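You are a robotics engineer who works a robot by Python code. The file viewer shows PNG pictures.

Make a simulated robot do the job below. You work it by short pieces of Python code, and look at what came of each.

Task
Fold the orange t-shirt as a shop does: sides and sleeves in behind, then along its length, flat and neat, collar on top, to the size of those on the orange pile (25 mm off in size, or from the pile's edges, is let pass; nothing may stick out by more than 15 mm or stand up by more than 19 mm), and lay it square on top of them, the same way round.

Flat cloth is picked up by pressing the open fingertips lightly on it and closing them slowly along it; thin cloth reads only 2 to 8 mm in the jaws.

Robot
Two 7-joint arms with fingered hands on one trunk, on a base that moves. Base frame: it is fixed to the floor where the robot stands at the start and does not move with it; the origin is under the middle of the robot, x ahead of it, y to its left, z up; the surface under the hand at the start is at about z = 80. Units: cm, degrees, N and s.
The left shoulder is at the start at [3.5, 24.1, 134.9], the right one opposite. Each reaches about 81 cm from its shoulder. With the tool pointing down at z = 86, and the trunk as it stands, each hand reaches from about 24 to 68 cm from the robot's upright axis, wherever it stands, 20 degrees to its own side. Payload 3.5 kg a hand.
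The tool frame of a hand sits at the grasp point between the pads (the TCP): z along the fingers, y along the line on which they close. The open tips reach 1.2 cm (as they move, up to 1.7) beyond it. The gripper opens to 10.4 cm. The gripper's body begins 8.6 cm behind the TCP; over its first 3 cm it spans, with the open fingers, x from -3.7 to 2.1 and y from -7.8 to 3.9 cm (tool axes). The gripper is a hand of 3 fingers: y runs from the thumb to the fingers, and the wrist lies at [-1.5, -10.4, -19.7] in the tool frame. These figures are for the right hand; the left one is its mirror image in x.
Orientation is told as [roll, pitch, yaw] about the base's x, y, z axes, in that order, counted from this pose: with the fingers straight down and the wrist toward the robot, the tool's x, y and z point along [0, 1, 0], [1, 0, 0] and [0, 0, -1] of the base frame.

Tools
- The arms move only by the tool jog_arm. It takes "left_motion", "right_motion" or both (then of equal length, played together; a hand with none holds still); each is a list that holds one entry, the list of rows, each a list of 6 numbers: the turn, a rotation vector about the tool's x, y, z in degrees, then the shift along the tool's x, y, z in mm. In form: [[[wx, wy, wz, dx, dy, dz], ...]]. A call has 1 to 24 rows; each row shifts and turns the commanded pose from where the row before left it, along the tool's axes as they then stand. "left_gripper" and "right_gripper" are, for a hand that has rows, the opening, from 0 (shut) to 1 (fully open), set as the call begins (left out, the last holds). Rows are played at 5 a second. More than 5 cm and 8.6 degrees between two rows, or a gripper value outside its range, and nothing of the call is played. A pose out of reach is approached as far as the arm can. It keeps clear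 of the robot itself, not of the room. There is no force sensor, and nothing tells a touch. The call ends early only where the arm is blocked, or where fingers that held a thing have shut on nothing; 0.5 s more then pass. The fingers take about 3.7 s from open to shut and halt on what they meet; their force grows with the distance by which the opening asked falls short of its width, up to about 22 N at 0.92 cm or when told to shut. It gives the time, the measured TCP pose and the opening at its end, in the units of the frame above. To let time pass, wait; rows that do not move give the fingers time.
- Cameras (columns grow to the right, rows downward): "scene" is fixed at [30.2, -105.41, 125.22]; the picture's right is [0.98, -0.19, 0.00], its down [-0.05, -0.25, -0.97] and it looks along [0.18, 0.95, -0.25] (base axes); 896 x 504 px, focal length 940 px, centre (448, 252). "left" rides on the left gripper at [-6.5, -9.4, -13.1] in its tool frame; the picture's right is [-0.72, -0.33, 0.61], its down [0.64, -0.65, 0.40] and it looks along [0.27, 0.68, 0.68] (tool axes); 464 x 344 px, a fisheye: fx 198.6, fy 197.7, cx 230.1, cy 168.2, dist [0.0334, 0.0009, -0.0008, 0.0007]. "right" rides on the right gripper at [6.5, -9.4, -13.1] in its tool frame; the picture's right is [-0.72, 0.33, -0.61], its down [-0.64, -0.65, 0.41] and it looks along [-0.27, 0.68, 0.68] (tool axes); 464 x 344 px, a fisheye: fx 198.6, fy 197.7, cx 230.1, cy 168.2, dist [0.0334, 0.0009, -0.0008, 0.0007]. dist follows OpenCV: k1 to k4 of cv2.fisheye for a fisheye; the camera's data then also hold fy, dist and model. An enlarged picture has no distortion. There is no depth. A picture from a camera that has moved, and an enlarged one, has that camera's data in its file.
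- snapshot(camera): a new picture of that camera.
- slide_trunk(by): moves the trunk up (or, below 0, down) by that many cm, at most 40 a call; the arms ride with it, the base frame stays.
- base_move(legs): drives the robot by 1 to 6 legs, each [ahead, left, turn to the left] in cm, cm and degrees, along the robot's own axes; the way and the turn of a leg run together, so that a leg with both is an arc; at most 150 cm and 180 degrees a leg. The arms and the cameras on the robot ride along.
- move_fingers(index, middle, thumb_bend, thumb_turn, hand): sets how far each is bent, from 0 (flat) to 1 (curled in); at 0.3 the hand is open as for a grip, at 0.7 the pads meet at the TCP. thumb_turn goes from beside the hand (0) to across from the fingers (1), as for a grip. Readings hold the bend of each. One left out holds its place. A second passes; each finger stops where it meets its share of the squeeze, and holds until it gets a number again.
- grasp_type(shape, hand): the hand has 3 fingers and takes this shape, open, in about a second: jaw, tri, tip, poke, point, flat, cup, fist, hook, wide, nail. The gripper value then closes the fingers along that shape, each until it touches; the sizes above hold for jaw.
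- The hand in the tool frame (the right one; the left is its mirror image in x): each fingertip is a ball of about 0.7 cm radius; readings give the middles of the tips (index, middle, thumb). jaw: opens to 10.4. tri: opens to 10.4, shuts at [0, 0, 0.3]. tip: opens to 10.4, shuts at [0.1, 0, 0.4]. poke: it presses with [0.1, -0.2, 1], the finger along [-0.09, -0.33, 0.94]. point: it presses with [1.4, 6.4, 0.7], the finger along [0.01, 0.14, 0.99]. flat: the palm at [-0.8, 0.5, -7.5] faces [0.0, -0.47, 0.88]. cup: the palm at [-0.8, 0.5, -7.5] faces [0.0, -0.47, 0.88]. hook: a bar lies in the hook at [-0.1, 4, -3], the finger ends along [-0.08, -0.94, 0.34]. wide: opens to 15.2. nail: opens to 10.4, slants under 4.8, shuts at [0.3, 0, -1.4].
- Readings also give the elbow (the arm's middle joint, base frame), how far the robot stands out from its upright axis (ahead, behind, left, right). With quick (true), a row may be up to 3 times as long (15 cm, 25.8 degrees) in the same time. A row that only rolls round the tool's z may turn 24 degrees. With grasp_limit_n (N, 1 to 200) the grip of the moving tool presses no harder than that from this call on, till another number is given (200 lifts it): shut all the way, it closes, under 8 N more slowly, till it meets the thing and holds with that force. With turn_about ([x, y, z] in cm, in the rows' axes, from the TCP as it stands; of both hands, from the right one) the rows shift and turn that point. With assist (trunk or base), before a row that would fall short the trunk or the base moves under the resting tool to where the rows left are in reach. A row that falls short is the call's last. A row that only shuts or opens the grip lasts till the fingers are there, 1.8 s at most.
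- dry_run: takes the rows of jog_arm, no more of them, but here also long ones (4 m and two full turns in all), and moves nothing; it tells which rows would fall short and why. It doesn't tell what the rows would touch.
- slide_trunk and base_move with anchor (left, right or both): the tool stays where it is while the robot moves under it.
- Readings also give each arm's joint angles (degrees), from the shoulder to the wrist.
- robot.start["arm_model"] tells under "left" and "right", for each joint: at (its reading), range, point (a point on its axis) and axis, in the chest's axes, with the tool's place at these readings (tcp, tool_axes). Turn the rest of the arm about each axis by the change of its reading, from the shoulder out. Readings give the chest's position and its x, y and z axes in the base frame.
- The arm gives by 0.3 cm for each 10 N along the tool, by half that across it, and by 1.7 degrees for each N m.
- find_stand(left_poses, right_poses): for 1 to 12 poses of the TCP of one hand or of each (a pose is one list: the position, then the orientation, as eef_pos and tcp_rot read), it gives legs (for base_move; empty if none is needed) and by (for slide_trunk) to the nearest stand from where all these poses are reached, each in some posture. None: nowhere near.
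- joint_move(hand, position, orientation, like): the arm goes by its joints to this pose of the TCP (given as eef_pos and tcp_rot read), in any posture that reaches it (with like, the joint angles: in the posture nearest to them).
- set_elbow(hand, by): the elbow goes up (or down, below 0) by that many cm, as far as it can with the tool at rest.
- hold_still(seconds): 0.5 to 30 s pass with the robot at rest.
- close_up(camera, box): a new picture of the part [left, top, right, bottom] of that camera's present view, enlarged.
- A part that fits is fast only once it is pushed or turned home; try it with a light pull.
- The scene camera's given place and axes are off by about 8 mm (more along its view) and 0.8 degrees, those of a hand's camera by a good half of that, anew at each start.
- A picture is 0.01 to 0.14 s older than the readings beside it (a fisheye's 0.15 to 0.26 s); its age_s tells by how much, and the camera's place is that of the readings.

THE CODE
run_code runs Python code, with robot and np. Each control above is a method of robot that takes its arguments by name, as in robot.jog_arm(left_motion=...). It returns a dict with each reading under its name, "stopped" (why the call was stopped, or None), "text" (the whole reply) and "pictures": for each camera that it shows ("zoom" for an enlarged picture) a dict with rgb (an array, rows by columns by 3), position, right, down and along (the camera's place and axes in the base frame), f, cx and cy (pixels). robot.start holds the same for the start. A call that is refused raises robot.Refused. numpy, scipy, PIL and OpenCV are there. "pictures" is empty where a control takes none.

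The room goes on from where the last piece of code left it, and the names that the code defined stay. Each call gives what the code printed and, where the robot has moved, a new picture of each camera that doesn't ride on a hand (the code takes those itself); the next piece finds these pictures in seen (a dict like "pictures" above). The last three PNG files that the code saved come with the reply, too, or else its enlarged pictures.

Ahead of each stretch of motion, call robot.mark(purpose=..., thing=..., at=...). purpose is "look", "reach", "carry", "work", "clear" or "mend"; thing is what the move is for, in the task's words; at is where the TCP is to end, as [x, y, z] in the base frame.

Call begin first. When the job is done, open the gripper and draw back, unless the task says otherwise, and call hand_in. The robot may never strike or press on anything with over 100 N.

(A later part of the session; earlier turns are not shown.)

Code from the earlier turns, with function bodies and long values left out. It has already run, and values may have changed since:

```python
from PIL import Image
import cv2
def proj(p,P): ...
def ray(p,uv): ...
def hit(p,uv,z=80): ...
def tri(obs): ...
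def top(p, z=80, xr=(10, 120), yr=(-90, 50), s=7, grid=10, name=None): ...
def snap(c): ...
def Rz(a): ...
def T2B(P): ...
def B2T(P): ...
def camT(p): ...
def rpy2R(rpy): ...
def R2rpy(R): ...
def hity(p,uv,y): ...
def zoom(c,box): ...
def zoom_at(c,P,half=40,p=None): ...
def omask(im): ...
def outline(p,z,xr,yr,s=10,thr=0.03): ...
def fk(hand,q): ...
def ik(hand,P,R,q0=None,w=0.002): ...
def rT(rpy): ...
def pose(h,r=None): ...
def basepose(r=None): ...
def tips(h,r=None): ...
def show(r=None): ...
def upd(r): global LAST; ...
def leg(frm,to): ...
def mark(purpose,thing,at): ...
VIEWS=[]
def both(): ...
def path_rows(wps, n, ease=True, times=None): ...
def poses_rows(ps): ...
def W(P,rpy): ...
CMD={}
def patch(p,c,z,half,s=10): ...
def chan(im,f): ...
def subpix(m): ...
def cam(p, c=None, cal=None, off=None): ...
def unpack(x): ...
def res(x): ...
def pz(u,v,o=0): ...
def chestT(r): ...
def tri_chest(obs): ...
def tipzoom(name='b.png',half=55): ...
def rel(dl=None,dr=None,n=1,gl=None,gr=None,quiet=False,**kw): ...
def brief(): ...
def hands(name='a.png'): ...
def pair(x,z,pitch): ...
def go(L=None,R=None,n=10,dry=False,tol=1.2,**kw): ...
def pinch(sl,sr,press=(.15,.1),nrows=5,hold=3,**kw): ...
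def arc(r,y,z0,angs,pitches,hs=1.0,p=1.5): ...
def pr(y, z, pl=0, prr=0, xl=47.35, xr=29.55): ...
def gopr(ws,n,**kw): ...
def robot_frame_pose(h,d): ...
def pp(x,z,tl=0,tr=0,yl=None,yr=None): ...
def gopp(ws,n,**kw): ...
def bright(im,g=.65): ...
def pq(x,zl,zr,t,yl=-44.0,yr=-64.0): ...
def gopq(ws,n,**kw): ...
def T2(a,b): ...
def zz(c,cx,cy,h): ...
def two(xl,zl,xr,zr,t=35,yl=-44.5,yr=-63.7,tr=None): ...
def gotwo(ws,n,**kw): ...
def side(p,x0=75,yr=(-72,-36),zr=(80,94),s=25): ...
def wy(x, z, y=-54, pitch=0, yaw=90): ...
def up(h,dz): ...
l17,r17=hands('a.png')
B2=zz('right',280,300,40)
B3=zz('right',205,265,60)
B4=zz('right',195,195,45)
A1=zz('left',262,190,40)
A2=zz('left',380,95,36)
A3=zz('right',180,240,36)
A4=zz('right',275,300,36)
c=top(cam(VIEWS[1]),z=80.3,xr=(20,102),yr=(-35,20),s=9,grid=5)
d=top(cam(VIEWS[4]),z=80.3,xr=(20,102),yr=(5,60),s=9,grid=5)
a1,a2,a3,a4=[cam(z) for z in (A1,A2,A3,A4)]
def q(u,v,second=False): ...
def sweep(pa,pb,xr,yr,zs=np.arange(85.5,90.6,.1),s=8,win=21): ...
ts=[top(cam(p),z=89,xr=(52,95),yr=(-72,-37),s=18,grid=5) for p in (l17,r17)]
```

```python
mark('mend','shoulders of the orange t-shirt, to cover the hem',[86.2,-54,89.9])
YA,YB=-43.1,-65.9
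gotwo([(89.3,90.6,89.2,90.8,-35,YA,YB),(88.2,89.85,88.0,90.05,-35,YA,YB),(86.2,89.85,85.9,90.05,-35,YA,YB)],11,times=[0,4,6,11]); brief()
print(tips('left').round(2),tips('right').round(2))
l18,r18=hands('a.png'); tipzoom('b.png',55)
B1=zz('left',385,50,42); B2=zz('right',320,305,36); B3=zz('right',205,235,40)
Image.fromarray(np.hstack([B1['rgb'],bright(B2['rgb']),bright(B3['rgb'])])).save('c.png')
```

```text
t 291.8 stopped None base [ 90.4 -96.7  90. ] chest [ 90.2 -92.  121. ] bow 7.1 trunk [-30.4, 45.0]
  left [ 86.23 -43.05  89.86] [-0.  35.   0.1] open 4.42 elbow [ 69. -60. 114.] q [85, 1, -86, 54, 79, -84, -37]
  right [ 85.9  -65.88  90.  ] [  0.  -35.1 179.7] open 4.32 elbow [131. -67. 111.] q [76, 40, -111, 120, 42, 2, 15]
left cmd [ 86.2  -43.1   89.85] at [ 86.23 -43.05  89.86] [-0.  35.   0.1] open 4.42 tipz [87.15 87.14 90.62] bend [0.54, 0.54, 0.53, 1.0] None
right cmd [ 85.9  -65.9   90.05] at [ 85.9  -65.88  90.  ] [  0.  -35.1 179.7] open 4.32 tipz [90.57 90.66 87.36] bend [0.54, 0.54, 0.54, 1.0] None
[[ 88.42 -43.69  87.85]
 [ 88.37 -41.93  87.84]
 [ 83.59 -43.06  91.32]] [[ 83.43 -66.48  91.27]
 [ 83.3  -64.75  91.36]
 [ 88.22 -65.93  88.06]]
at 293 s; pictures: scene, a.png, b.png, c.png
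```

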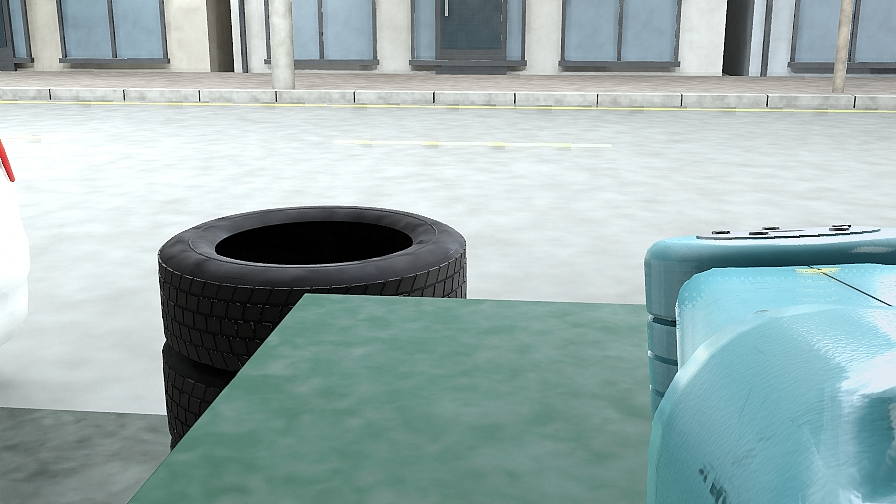

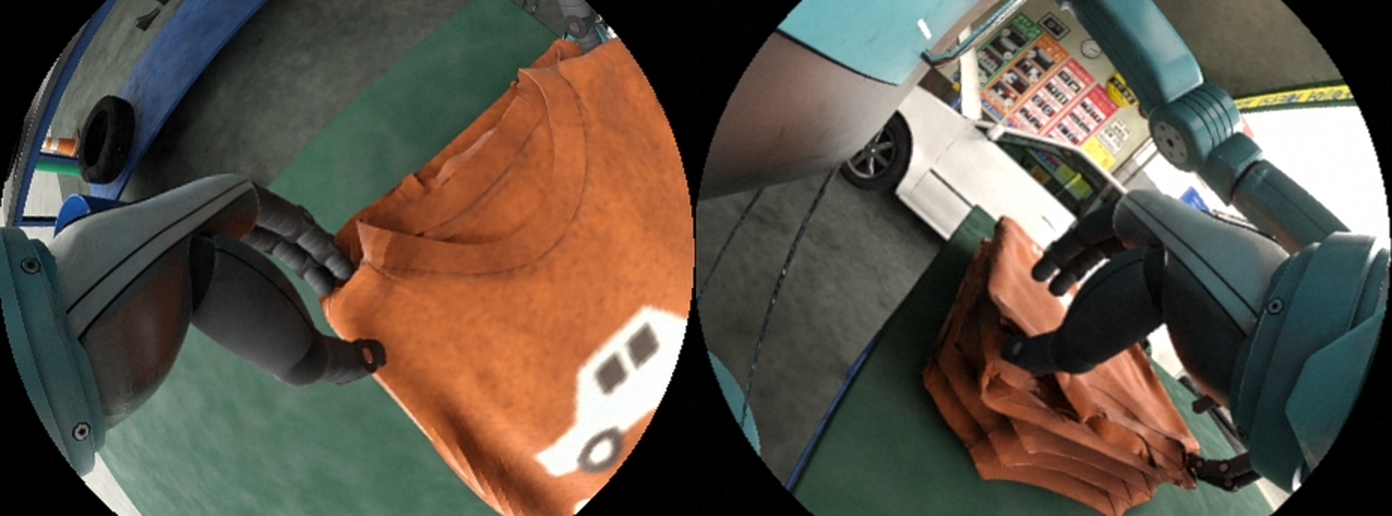

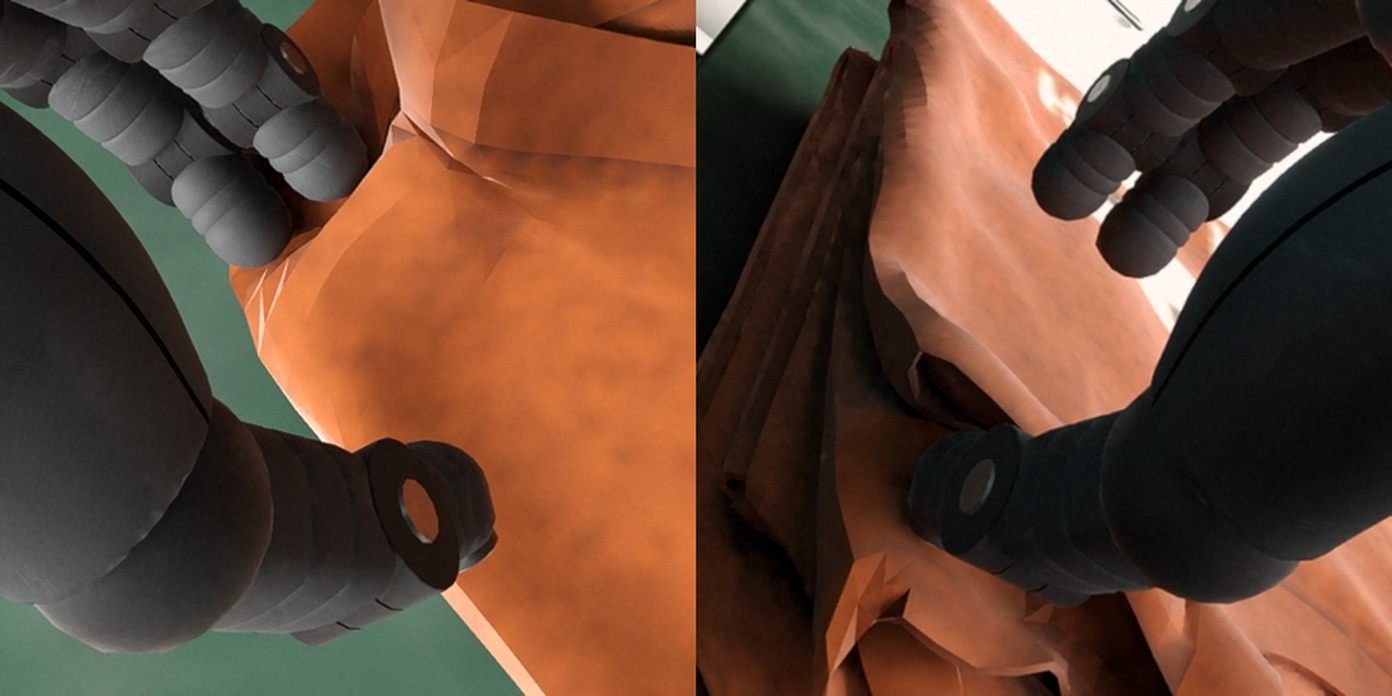

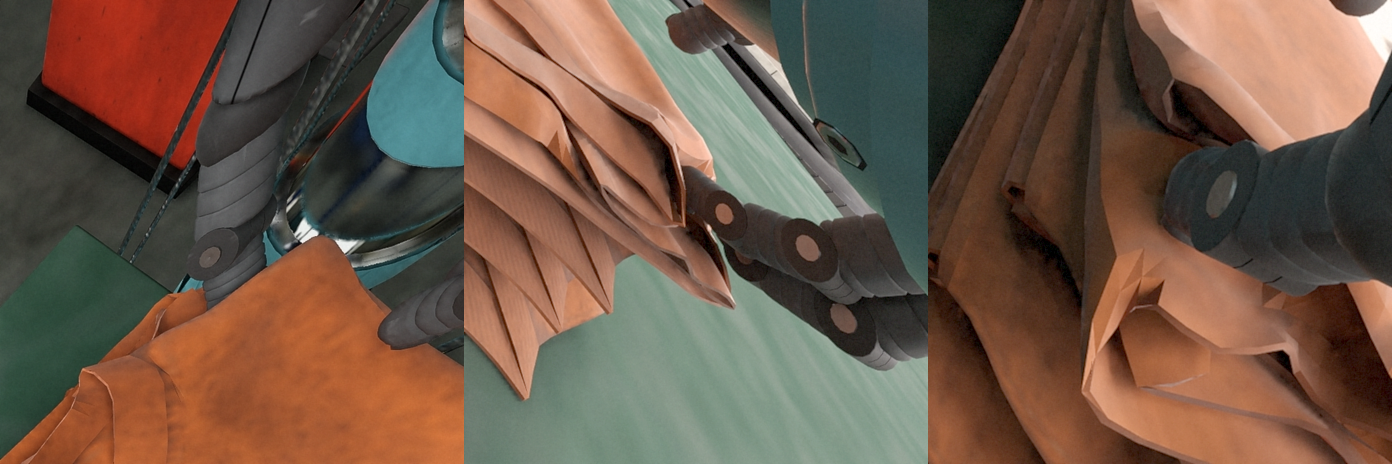

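```python
a={}
for h,dx,dz in (('left',0.4,-1.3),('right',0.0,-.8)):
    R=pose(h)[1]; rows=[]
    fx=np.diff([0,.0,.1,.3,.55,.8,1,1,1,1,1]); fz=np.diff([0,0.1,.25,.42,.6,.78,.92,1,1,1,1])
    for u,w in zip(fx,fz): rows.append([0,0,0,*map(float,R.T@np.array([dx*u,0,dz*w])*10)])
    a[h+'_motion']=[rows]; a[h+'_gripper']=0.
    CMD[h]=(CMD[h][0]+[dx,0,dz],CMD[h][1])
upd(robot.jog_arm(**a,grasp_limit_n=10)); brief()
l19,r19=both()
gotwo([(86.8,90.5,86.1,91,-35,YA,YB),(87.3,92.5,86.6,92.8,-35,YA,YB)],6,fromcmd=True); brief()
print(tips('left').round(2),tips('right').round(2))
l20,r20=hands('a.png'); tipzoom('b.png',65)
B1=zz('left',380,60,45); B2=zz('right',305,305,38); B3=zz('right',210,265,60)
Image.fromarray(np.hstack([B1['rgb'],bright(B2['rgb']),bright(B3['rgb'])])).save('c.png')
```

```text
left cmd [ 86.6  -43.1   88.55] at [ 86.64 -43.07  88.6 ] [-0.  35.   0.1] open 0.0 tipz [87.22 87.34 88.04] bend [0.68, 0.71, 0.7, 1.0] None
right cmd [ 85.9  -65.9   89.25] at [ 85.87 -65.88  89.29] [  0.  -35.1 179.7] open 0.0 tipz [88.44 88.3  87.75] bend [0.69, 0.71, 0.7, 1.0] None
t 297.7 stopped None base [ 90.4 -96.7  90. ] chest [ 90.2 -92.  121. ] bow 7.1 trunk [-30.4, 45.0]
  left [ 87.34 -43.07  92.53] [-0.  35.   0.1] open 0.0 elbow [ 69. -60. 116.] q [87, -1, -84, 53, 79, -87, -36]
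  right [ 86.53 -65.86  92.77] [ 1.000e-01 -3.510e+01  1.796e+02] open 0.0 elbow [132. -67. 113.] q [81, 42, -111, 124, 44, 0, 17]
left cmd [ 87.3 -43.1  92.5] at [ 87.34 -43.07  92.53] [-0.  35.   0.1] open 0.0 tipz [91.33 91.49 91.97] bend [0.7, 0.71, 0.7, 1.0] None
right cmd [ 86.6 -65.9  92.8] at [ 86.53 -65.86  92.77] [ 1.000e-01 -3.510e+01  1.796e+02] open 0.0 tipz [91.96 91.7  91.28] bend [0.68, 0.71, 0.7, 1.0] None
[[ 87.42 -43.64  92.03]
 [ 87.13 -41.97  92.19]
 [ 86.38 -43.02  92.67]] [[ 85.8  -66.59  92.66]
 [ 86.21 -64.78  92.4 ]
 [ 86.92 -65.97  91.98]]
at 298 s; pictures: scene, a.png, b.png, c.png
```

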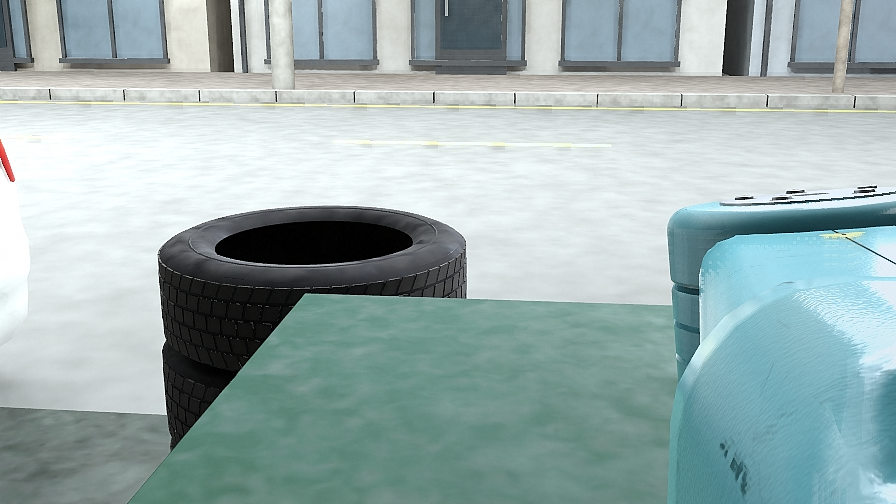

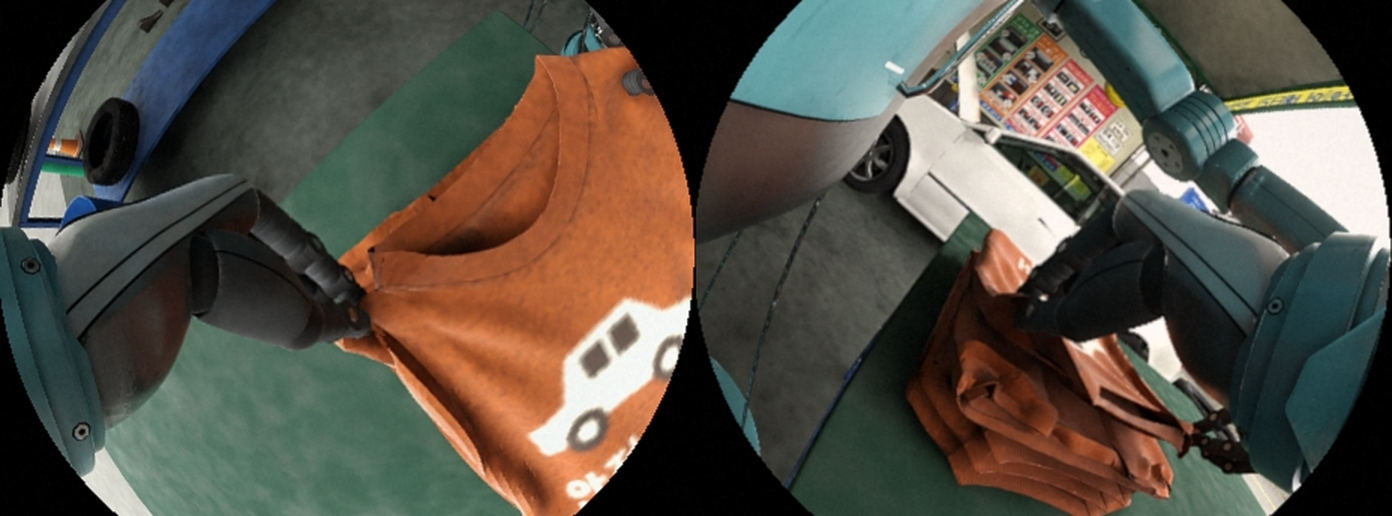

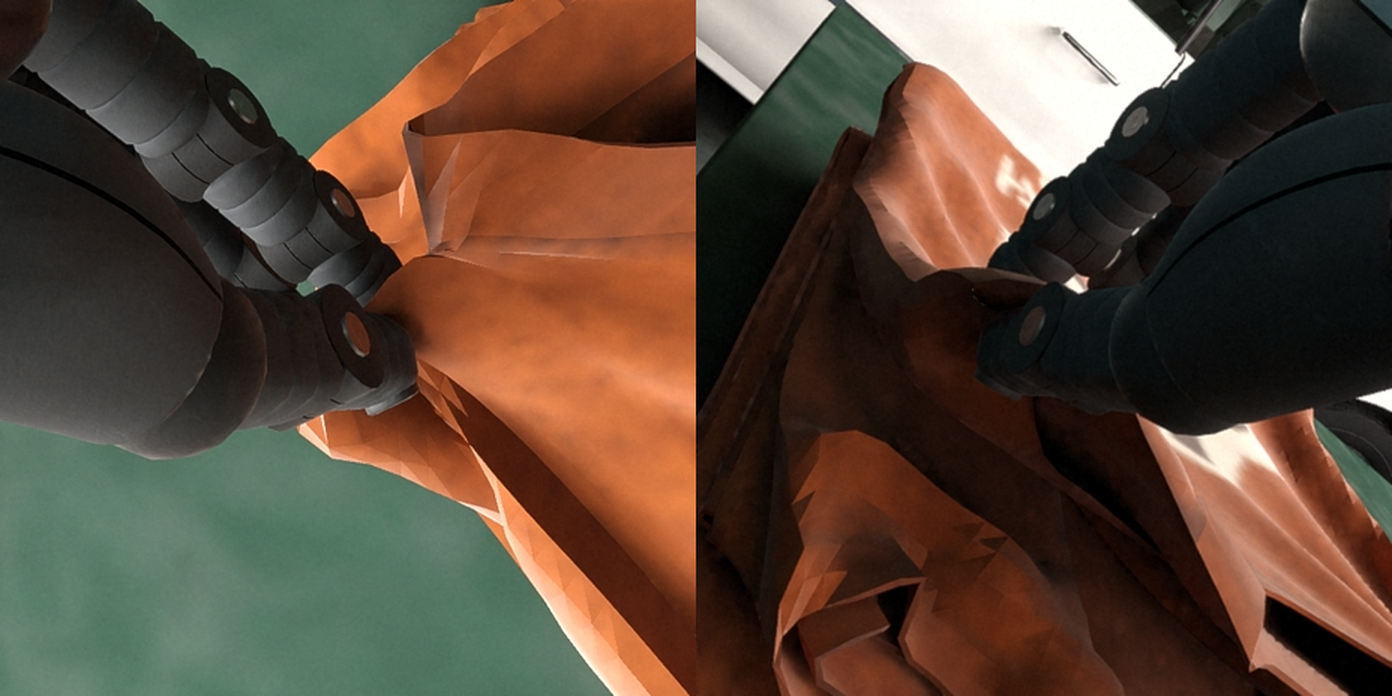

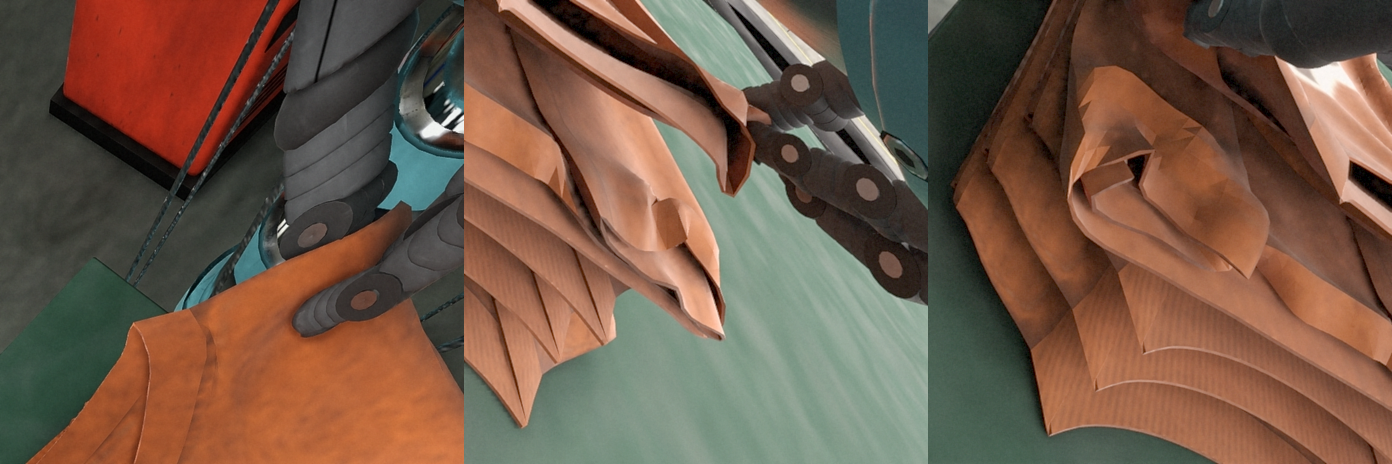

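```python
B3=zz('right',205,250,42); b3=cam(B3); print(b3['position'])
im=cv2.resize(bright(B3['rgb']),(928,928),interpolation=cv2.INTER_CUBIC)
z=86.5; col=(0,255,255)
for x in (82,84,86,88,90):
    uv=proj(b3,[[x,y,z] for y in np.arange(-68,-55.9,1)])*2; cv2.polylines(im,[uv.astype(np.int32)],False,col,1); cv2.putText(im,str(x),tuple(uv[0].astype(int)+[-30,0]),0,.6,col,2)
for y in (-68,-65,-62,-59,-56):
    uv=proj(b3,[[x,y,z] for x in np.arange(82,90.1,1)])*2; cv2.polylines(im,[uv.astype(np.int32)],False,col,1); cv2.putText(im,str(y),tuple(uv[-1].astype(int)+[-30,25]),0,.6,(255,255,0),2)
for x in (86,88):
  uv=proj(b3,[[x,-65,z] for z in (86.5,87.5,88.5,89.5)])*2
  for u in uv: cv2.circle(im,tuple(u.astype(int)),4,(255,255,255) if x==86 else (0,0,255),-1)
Image.fromarray(im).save('b.png')
ts=[top(cam(p),z=87.7,xr=(55,95),yr=(-72,-37),s=18,grid=5) for p in (l20,)]
Image.fromarray(np.hstack(ts)).save('c.png')
```

```text
[102.57201748 -72.61456772  98.43972539]
at 298 s; pictures: b.png, c.png
```

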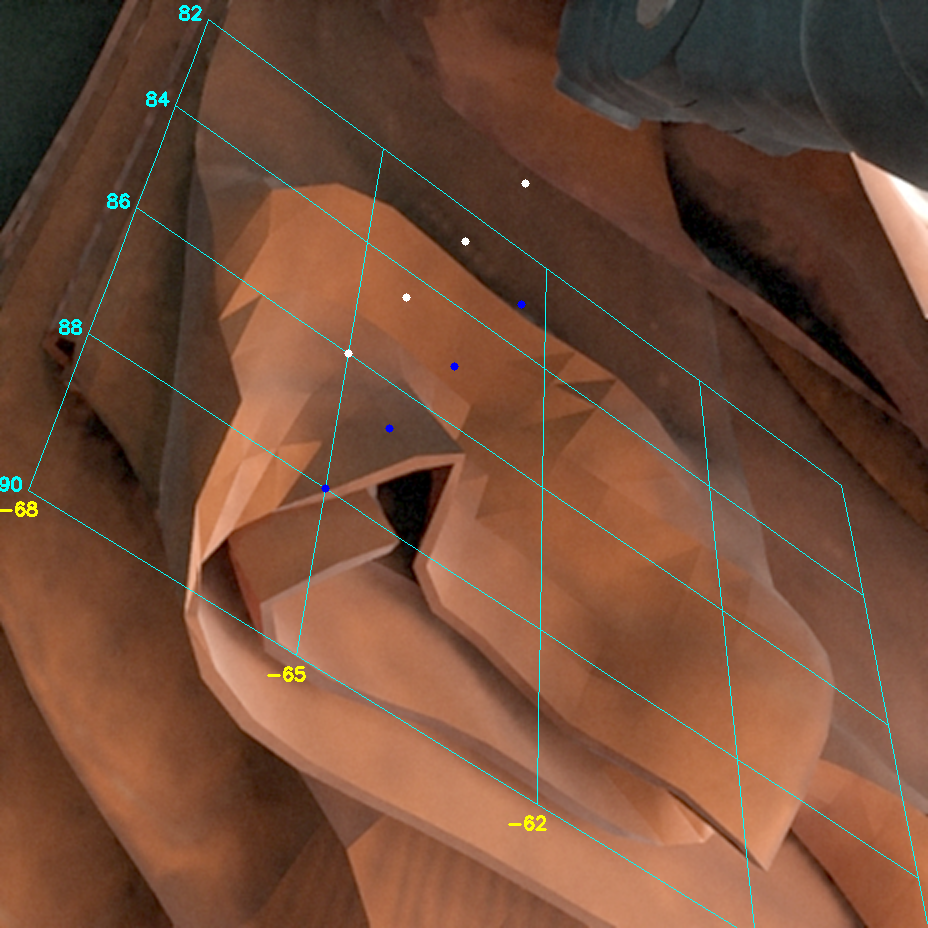

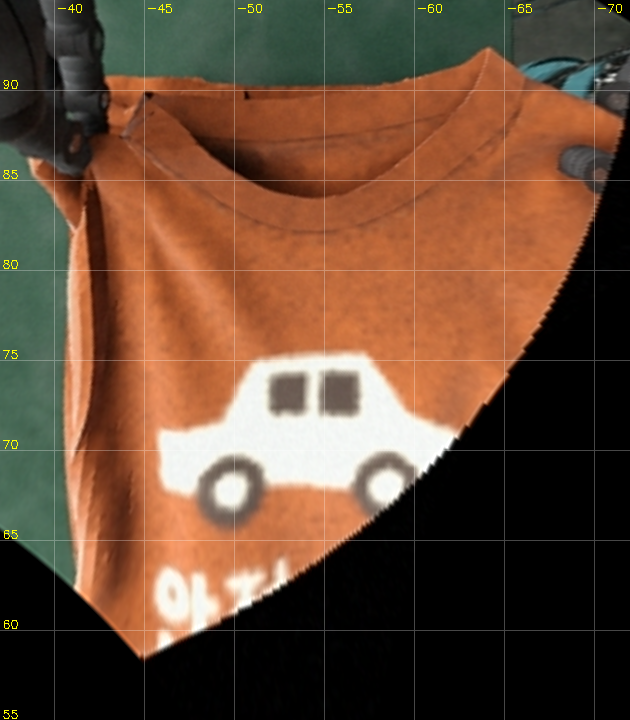

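```python
mark('mend','shoulders of the orange t-shirt, drawn over the hem',[90,-54,88.5])
gotwo([(87.5,89.8,86.7,89.6,-35,YA,YB),(88.0,88.4,87.2,88.35,-35,YA,YB),(89.5,88.25,88.7,88.3,-35,YA,YB)],10,fromcmd=True); brief()
l21,r21=hands('a.png')
B2=zz('right',315,300,36); B3=zz('right',215,255,50); B4=zz('right',190,170,45)
Image.fromarray(np.hstack([B2['rgb'],bright(B3['rgb']),bright(B4['rgb'])])).save('b.png')
ts=[top(cam(p),z=87.7,xr=(62,97),yr=(-72,-37),s=19,grid=5) for p in (l17,l21)]
Image.fromarray(np.hstack(ts)).save('c.png')
```

```text
t 300.3 stopped None base [ 90.4 -96.7  90. ] chest [ 90.1 -92.  121. ] bow 7.1 trunk [-30.4, 45.0]
  left [ 89.46 -43.1   88.29] [-0.1 35.1  0.1] open 0.0 elbow [ 73. -61. 114.] q [83, -7, -85, 43, 76, -83, -40]
  right [ 88.62 -65.91  88.32] [  0.  -35.1 179.6] open 0.0 elbow [133. -68. 112.] q [78, 43, -117, 119, 40, 8, 15]
left cmd [ 89.5  -43.1   88.25] at [ 89.46 -43.1   88.29] [-0.1 35.1  0.1] open 0.0 tipz [87.1  87.24 87.73] bend [0.7, 0.71, 0.7, 1.0] None
right cmd [ 88.7 -65.9  88.3] at [ 88.62 -65.91  88.32] [  0.  -35.1 179.6] open 0.0 tipz [87.51 87.38 86.83] bend [0.68, 0.71, 0.7, 1.0] None
at 301 s; pictures: scene, a.png, b.png, c.png
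```

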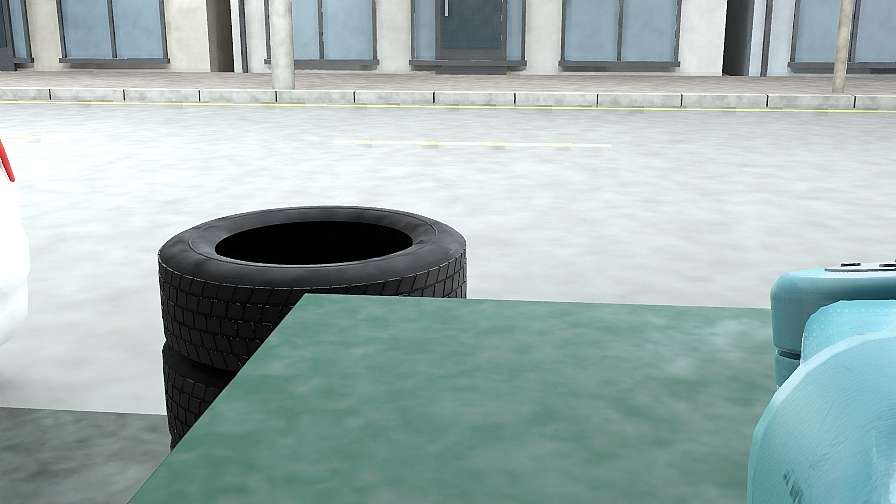

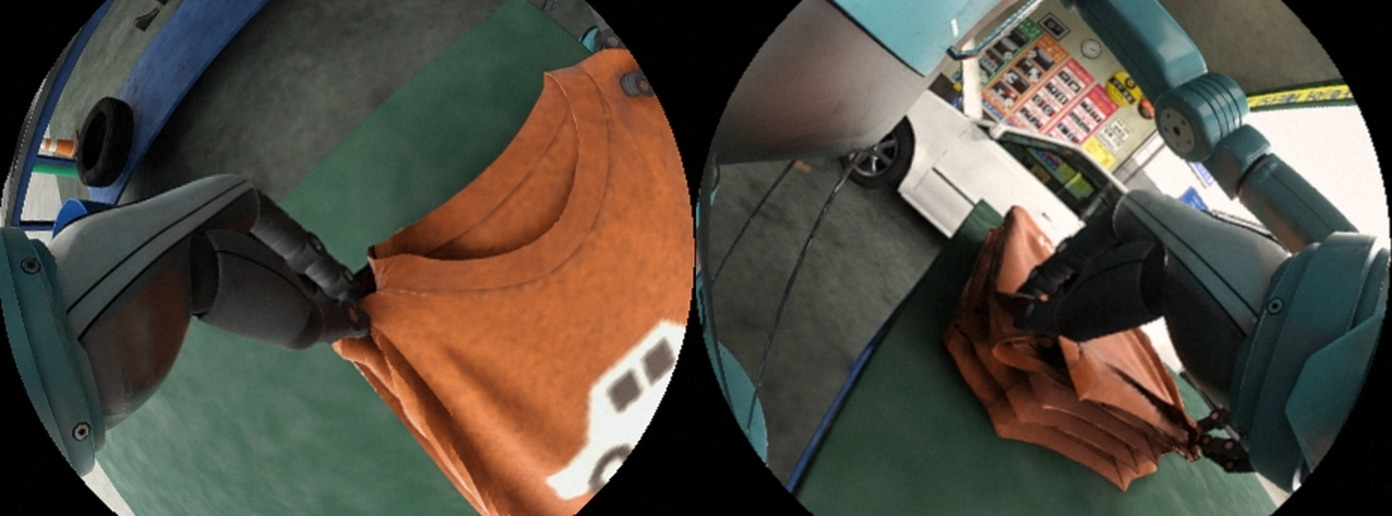

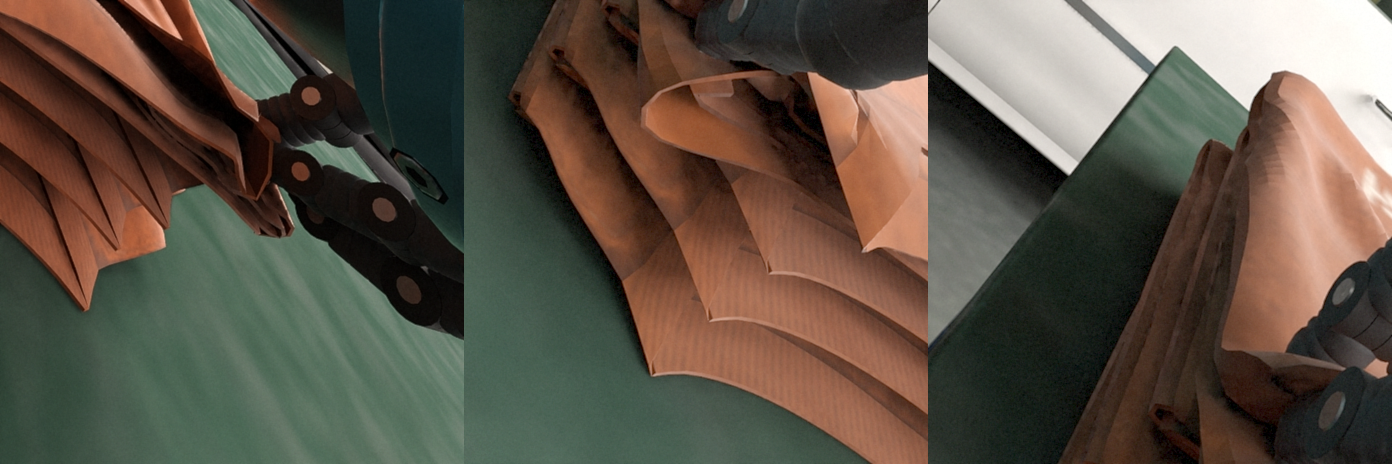

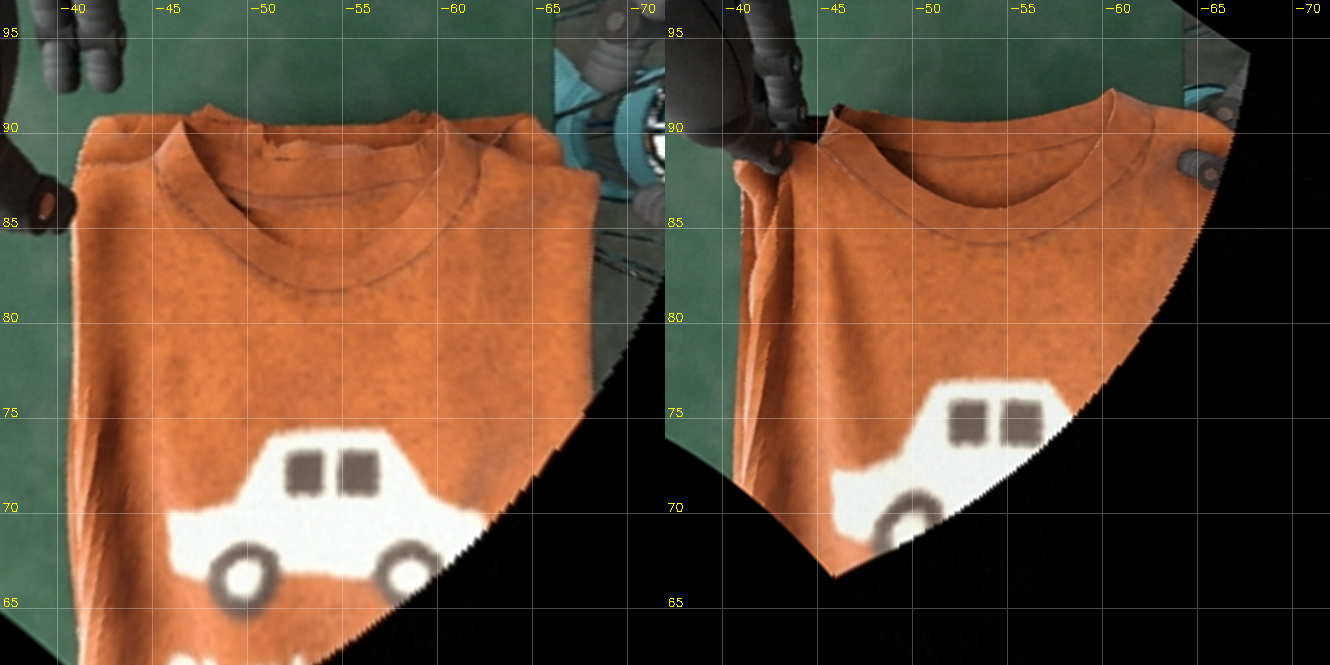

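```python
gotwo([(90.1,88.35,89.3,88.45,-35,YA,YB)],3,fromcmd=True); brief()
mark('clear','orange t-shirt',[92,-54,96])
gotwo([(90.1,88.7,89.3,88.7,-35,YA,YB),(90.2,89.9,89.5,89.6,-35,YA,YB),(92.0,90.2,92.0,90.0,-35,YA,YB),(92,96,92,96,-35,YA,YB)],16,gl=.26,gr=.26,times=[0,2,8,11,16],ease=False,fromcmd=True,grasp_limit_n=200); brief()
l22,r22=hands('a.png')
B2=zz('right',275,300,40); B3=zz('right',200,255,55); B4=zz('right',195,195,45)
Image.fromarray(np.hstack([B2['rgb'],bright(B3['rgb']),bright(B4['rgb'])])).save('b.png')
ts=[top(cam(p),z=87.7,xr=(55,98),yr=(-72,-37),s=18,grid=5) for p in (l22,r22)]
Image.fromarray(np.hstack(ts)).save('c.png')
```

```text
t 304.6 stopped None base [ 90.4 -96.7  90. ] chest [ 90.2 -92.  121. ] bow 7.1 trunk [-30.4, 45.0]
  left [ 90.14 -43.07  88.37] [-0.  35.1  0.1] open 0.0 elbow [ 74. -61. 114.] q [83, -9, -84, 41, 76, -83, -40]
  right [ 89.21 -65.92  88.46] [  0.  -35.1 179.7] open 0.0 elbow [133. -68. 112.] q [79, 44, -118, 120, 40, 8, 15]
left cmd [ 90.1  -43.1   88.35] at [ 90.14 -43.07  88.37] [-0.  35.1  0.1] open 0.0 tipz [87.17 87.33 87.81] bend [0.7, 0.71, 0.7, 1.0] None
right cmd [ 89.3  -65.9   88.45] at [ 89.21 -65.92  88.46] [  0.  -35.1 179.7] open 0.0 tipz [87.65 87.52 86.97] bend [0.68, 0.71, 0.7, 1.0] None
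t 308.3 stopped None base [ 90.4 -96.8  90. ] chest [ 90.2 -92.  120.9] bow 7.2 trunk [-30.4, 45.0]
  left [ 92.04 -43.08  96.06] [-0.  35.   0.1] open 3.88 elbow [ 75. -61. 118.] q [92, -11, -83, 41, 81, -90, -38]
  right [ 91.96 -65.94  95.98] [ 1.000e-01 -3.500e+01  1.796e+02] open 4.04 elbow [136. -69. 119.] q [98, 51, -126, 131, 40, 9, 24]
left cmd [ 92.  -43.1  96. ] at [ 92.04 -43.08  96.06] [-0.  35.   0.1] open 3.88 tipz [93.5  93.57 96.7 ] bend [0.55, 0.55, 0.56, 1.0] None
right cmd [ 92.  -65.9  96. ] at [ 91.96 -65.94  95.98] [ 1.000e-01 -3.500e+01  1.796e+02] open 4.04 tipz [96.45 96.5  93.47] bend [0.55, 0.55, 0.54, 1.0] None
at 308 s; pictures: scene, a.png, b.png, c.png
```

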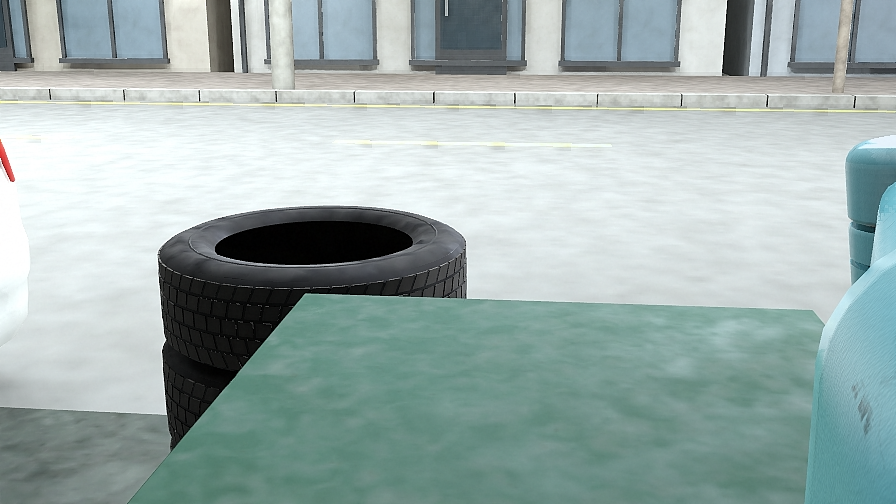

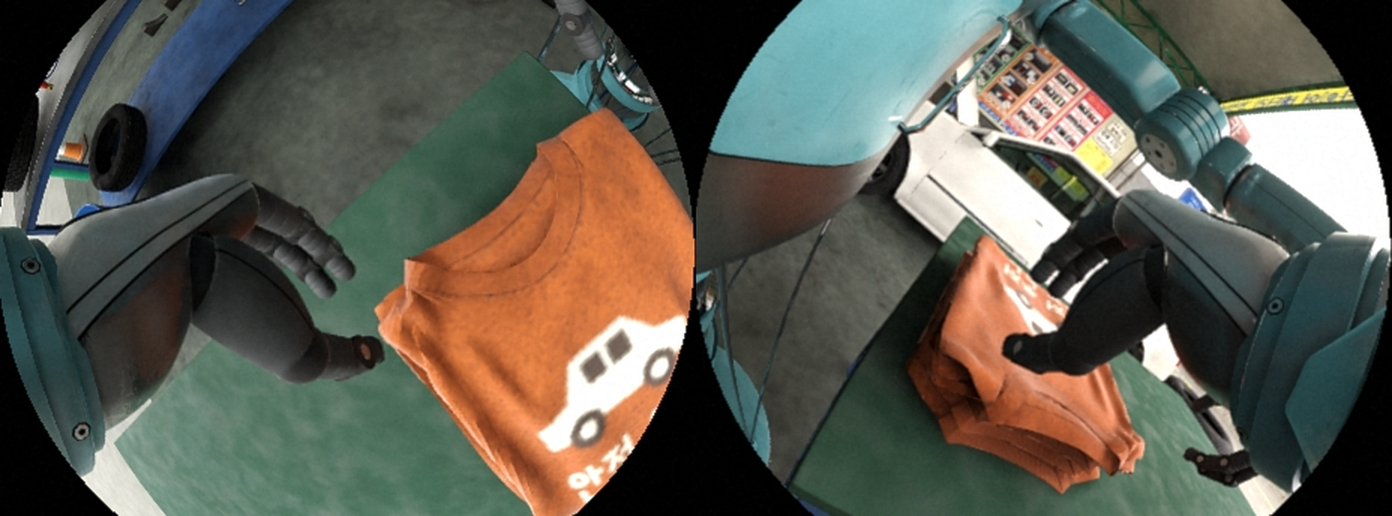

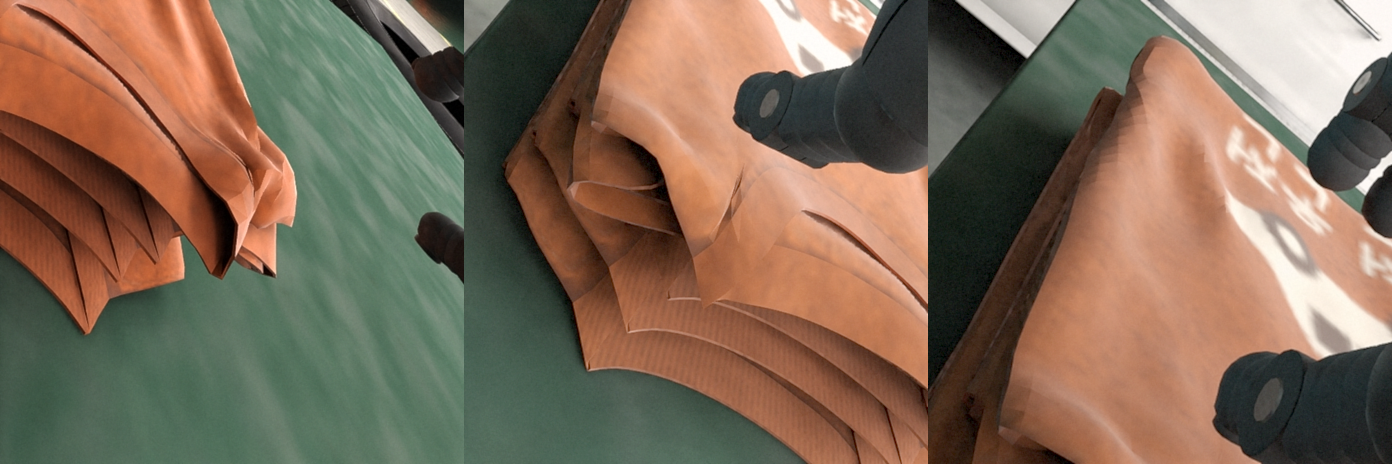

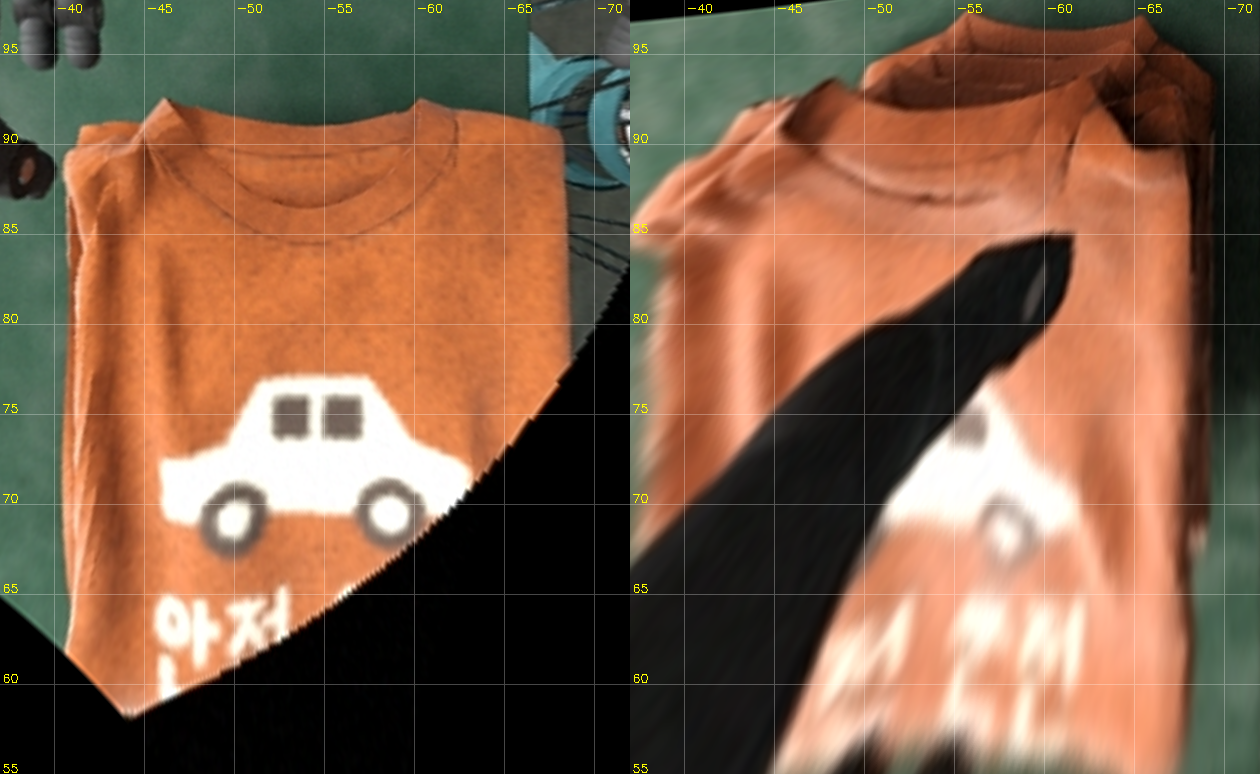

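```python
mark('reach','fold end of the orange t-shirt',[59,-54,95])
gotwo([(82,96,82,96,35,-44.0,-64.2)],11,gl=.31,gr=.31); brief()
l23,r23=hands('a.png')
r=upd(robot.base_move(legs=[[0,23,0]])); print(r['stopped'],basepose()); brief()
l24,r24=hands('b.png')
ts=[top(cam(p),z=z,xr=(50,70),yr=(-72,-37),s=19,grid=2.5) for p,z in ((l24,85.4),(r24,85.4),(l24,87.3),(r24,87.3))]
Image.fromarray(np.vstack([np.hstack(ts[:2]),np.hstack(ts[2:])])).save('c.png')
print(tips('left').round(2),tips('right').round(2))
```

```text
t 311.0 stopped None base [ 90.4 -96.7  90. ] chest [ 90.2 -92.  121. ] bow 7.1 trunk [-30.4, 45.0]
  left [ 81.96 -43.96  95.94] [  0.3 -35.   -0.2] open 4.56 elbow [ 52. -68. 105.] q [57, 32, -47, 74, 121, -67, -76]
  right [ 81.93 -64.19  96.02] [-1.000e-01  3.510e+01 -1.799e+02] open 4.64 elbow [105. -62. 128.] q [114, -12, -109, 92, 106, -66, 8]
left cmd [ 82. -44.  96.] at [ 81.96 -43.96  95.94] [  0.3 -35.   -0.2] open 4.56 tipz [96.64 96.69 93.3 ] bend [0.52, 0.52, 0.54, 1.0] None
right cmd [ 82.  -64.2  96. ] at [ 81.93 -64.19  96.02] [-1.000e-01  3.510e+01 -1.799e+02] open 4.64 tipz [93.17 93.14 96.87] bend [0.52, 0.52, 0.51, 1.0] None
None (np.float64(67.08758373682608), np.float64(-96.56726727185743), np.float64(90.2))
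left cmd [ 82. -44.  96.] at [ 59.17 -43.97  95.96] [  0.2 -35.   -0.2] open 4.56 tipz [96.66 96.71 93.32] bend [0.52, 0.52, 0.54, 1.0] None
right cmd [ 82.  -64.2  96. ] at [ 59.2  -64.2   96.02] [ -0.2  35.  180. ] open 4.64 tipz [93.17 93.15 96.87] bend [0.52, 0.52, 0.51, 1.0] None
[[ 61.94 -44.57  97.36]
 [ 61.9  -42.89  97.41]
 [ 56.75 -43.88  94.02]] [[ 56.9  -64.78  93.87]
 [ 56.88 -63.1   93.85]
 [ 61.83 -64.26  97.57]]
at 313 s; pictures: scene, a.png, b.png, c.png
```

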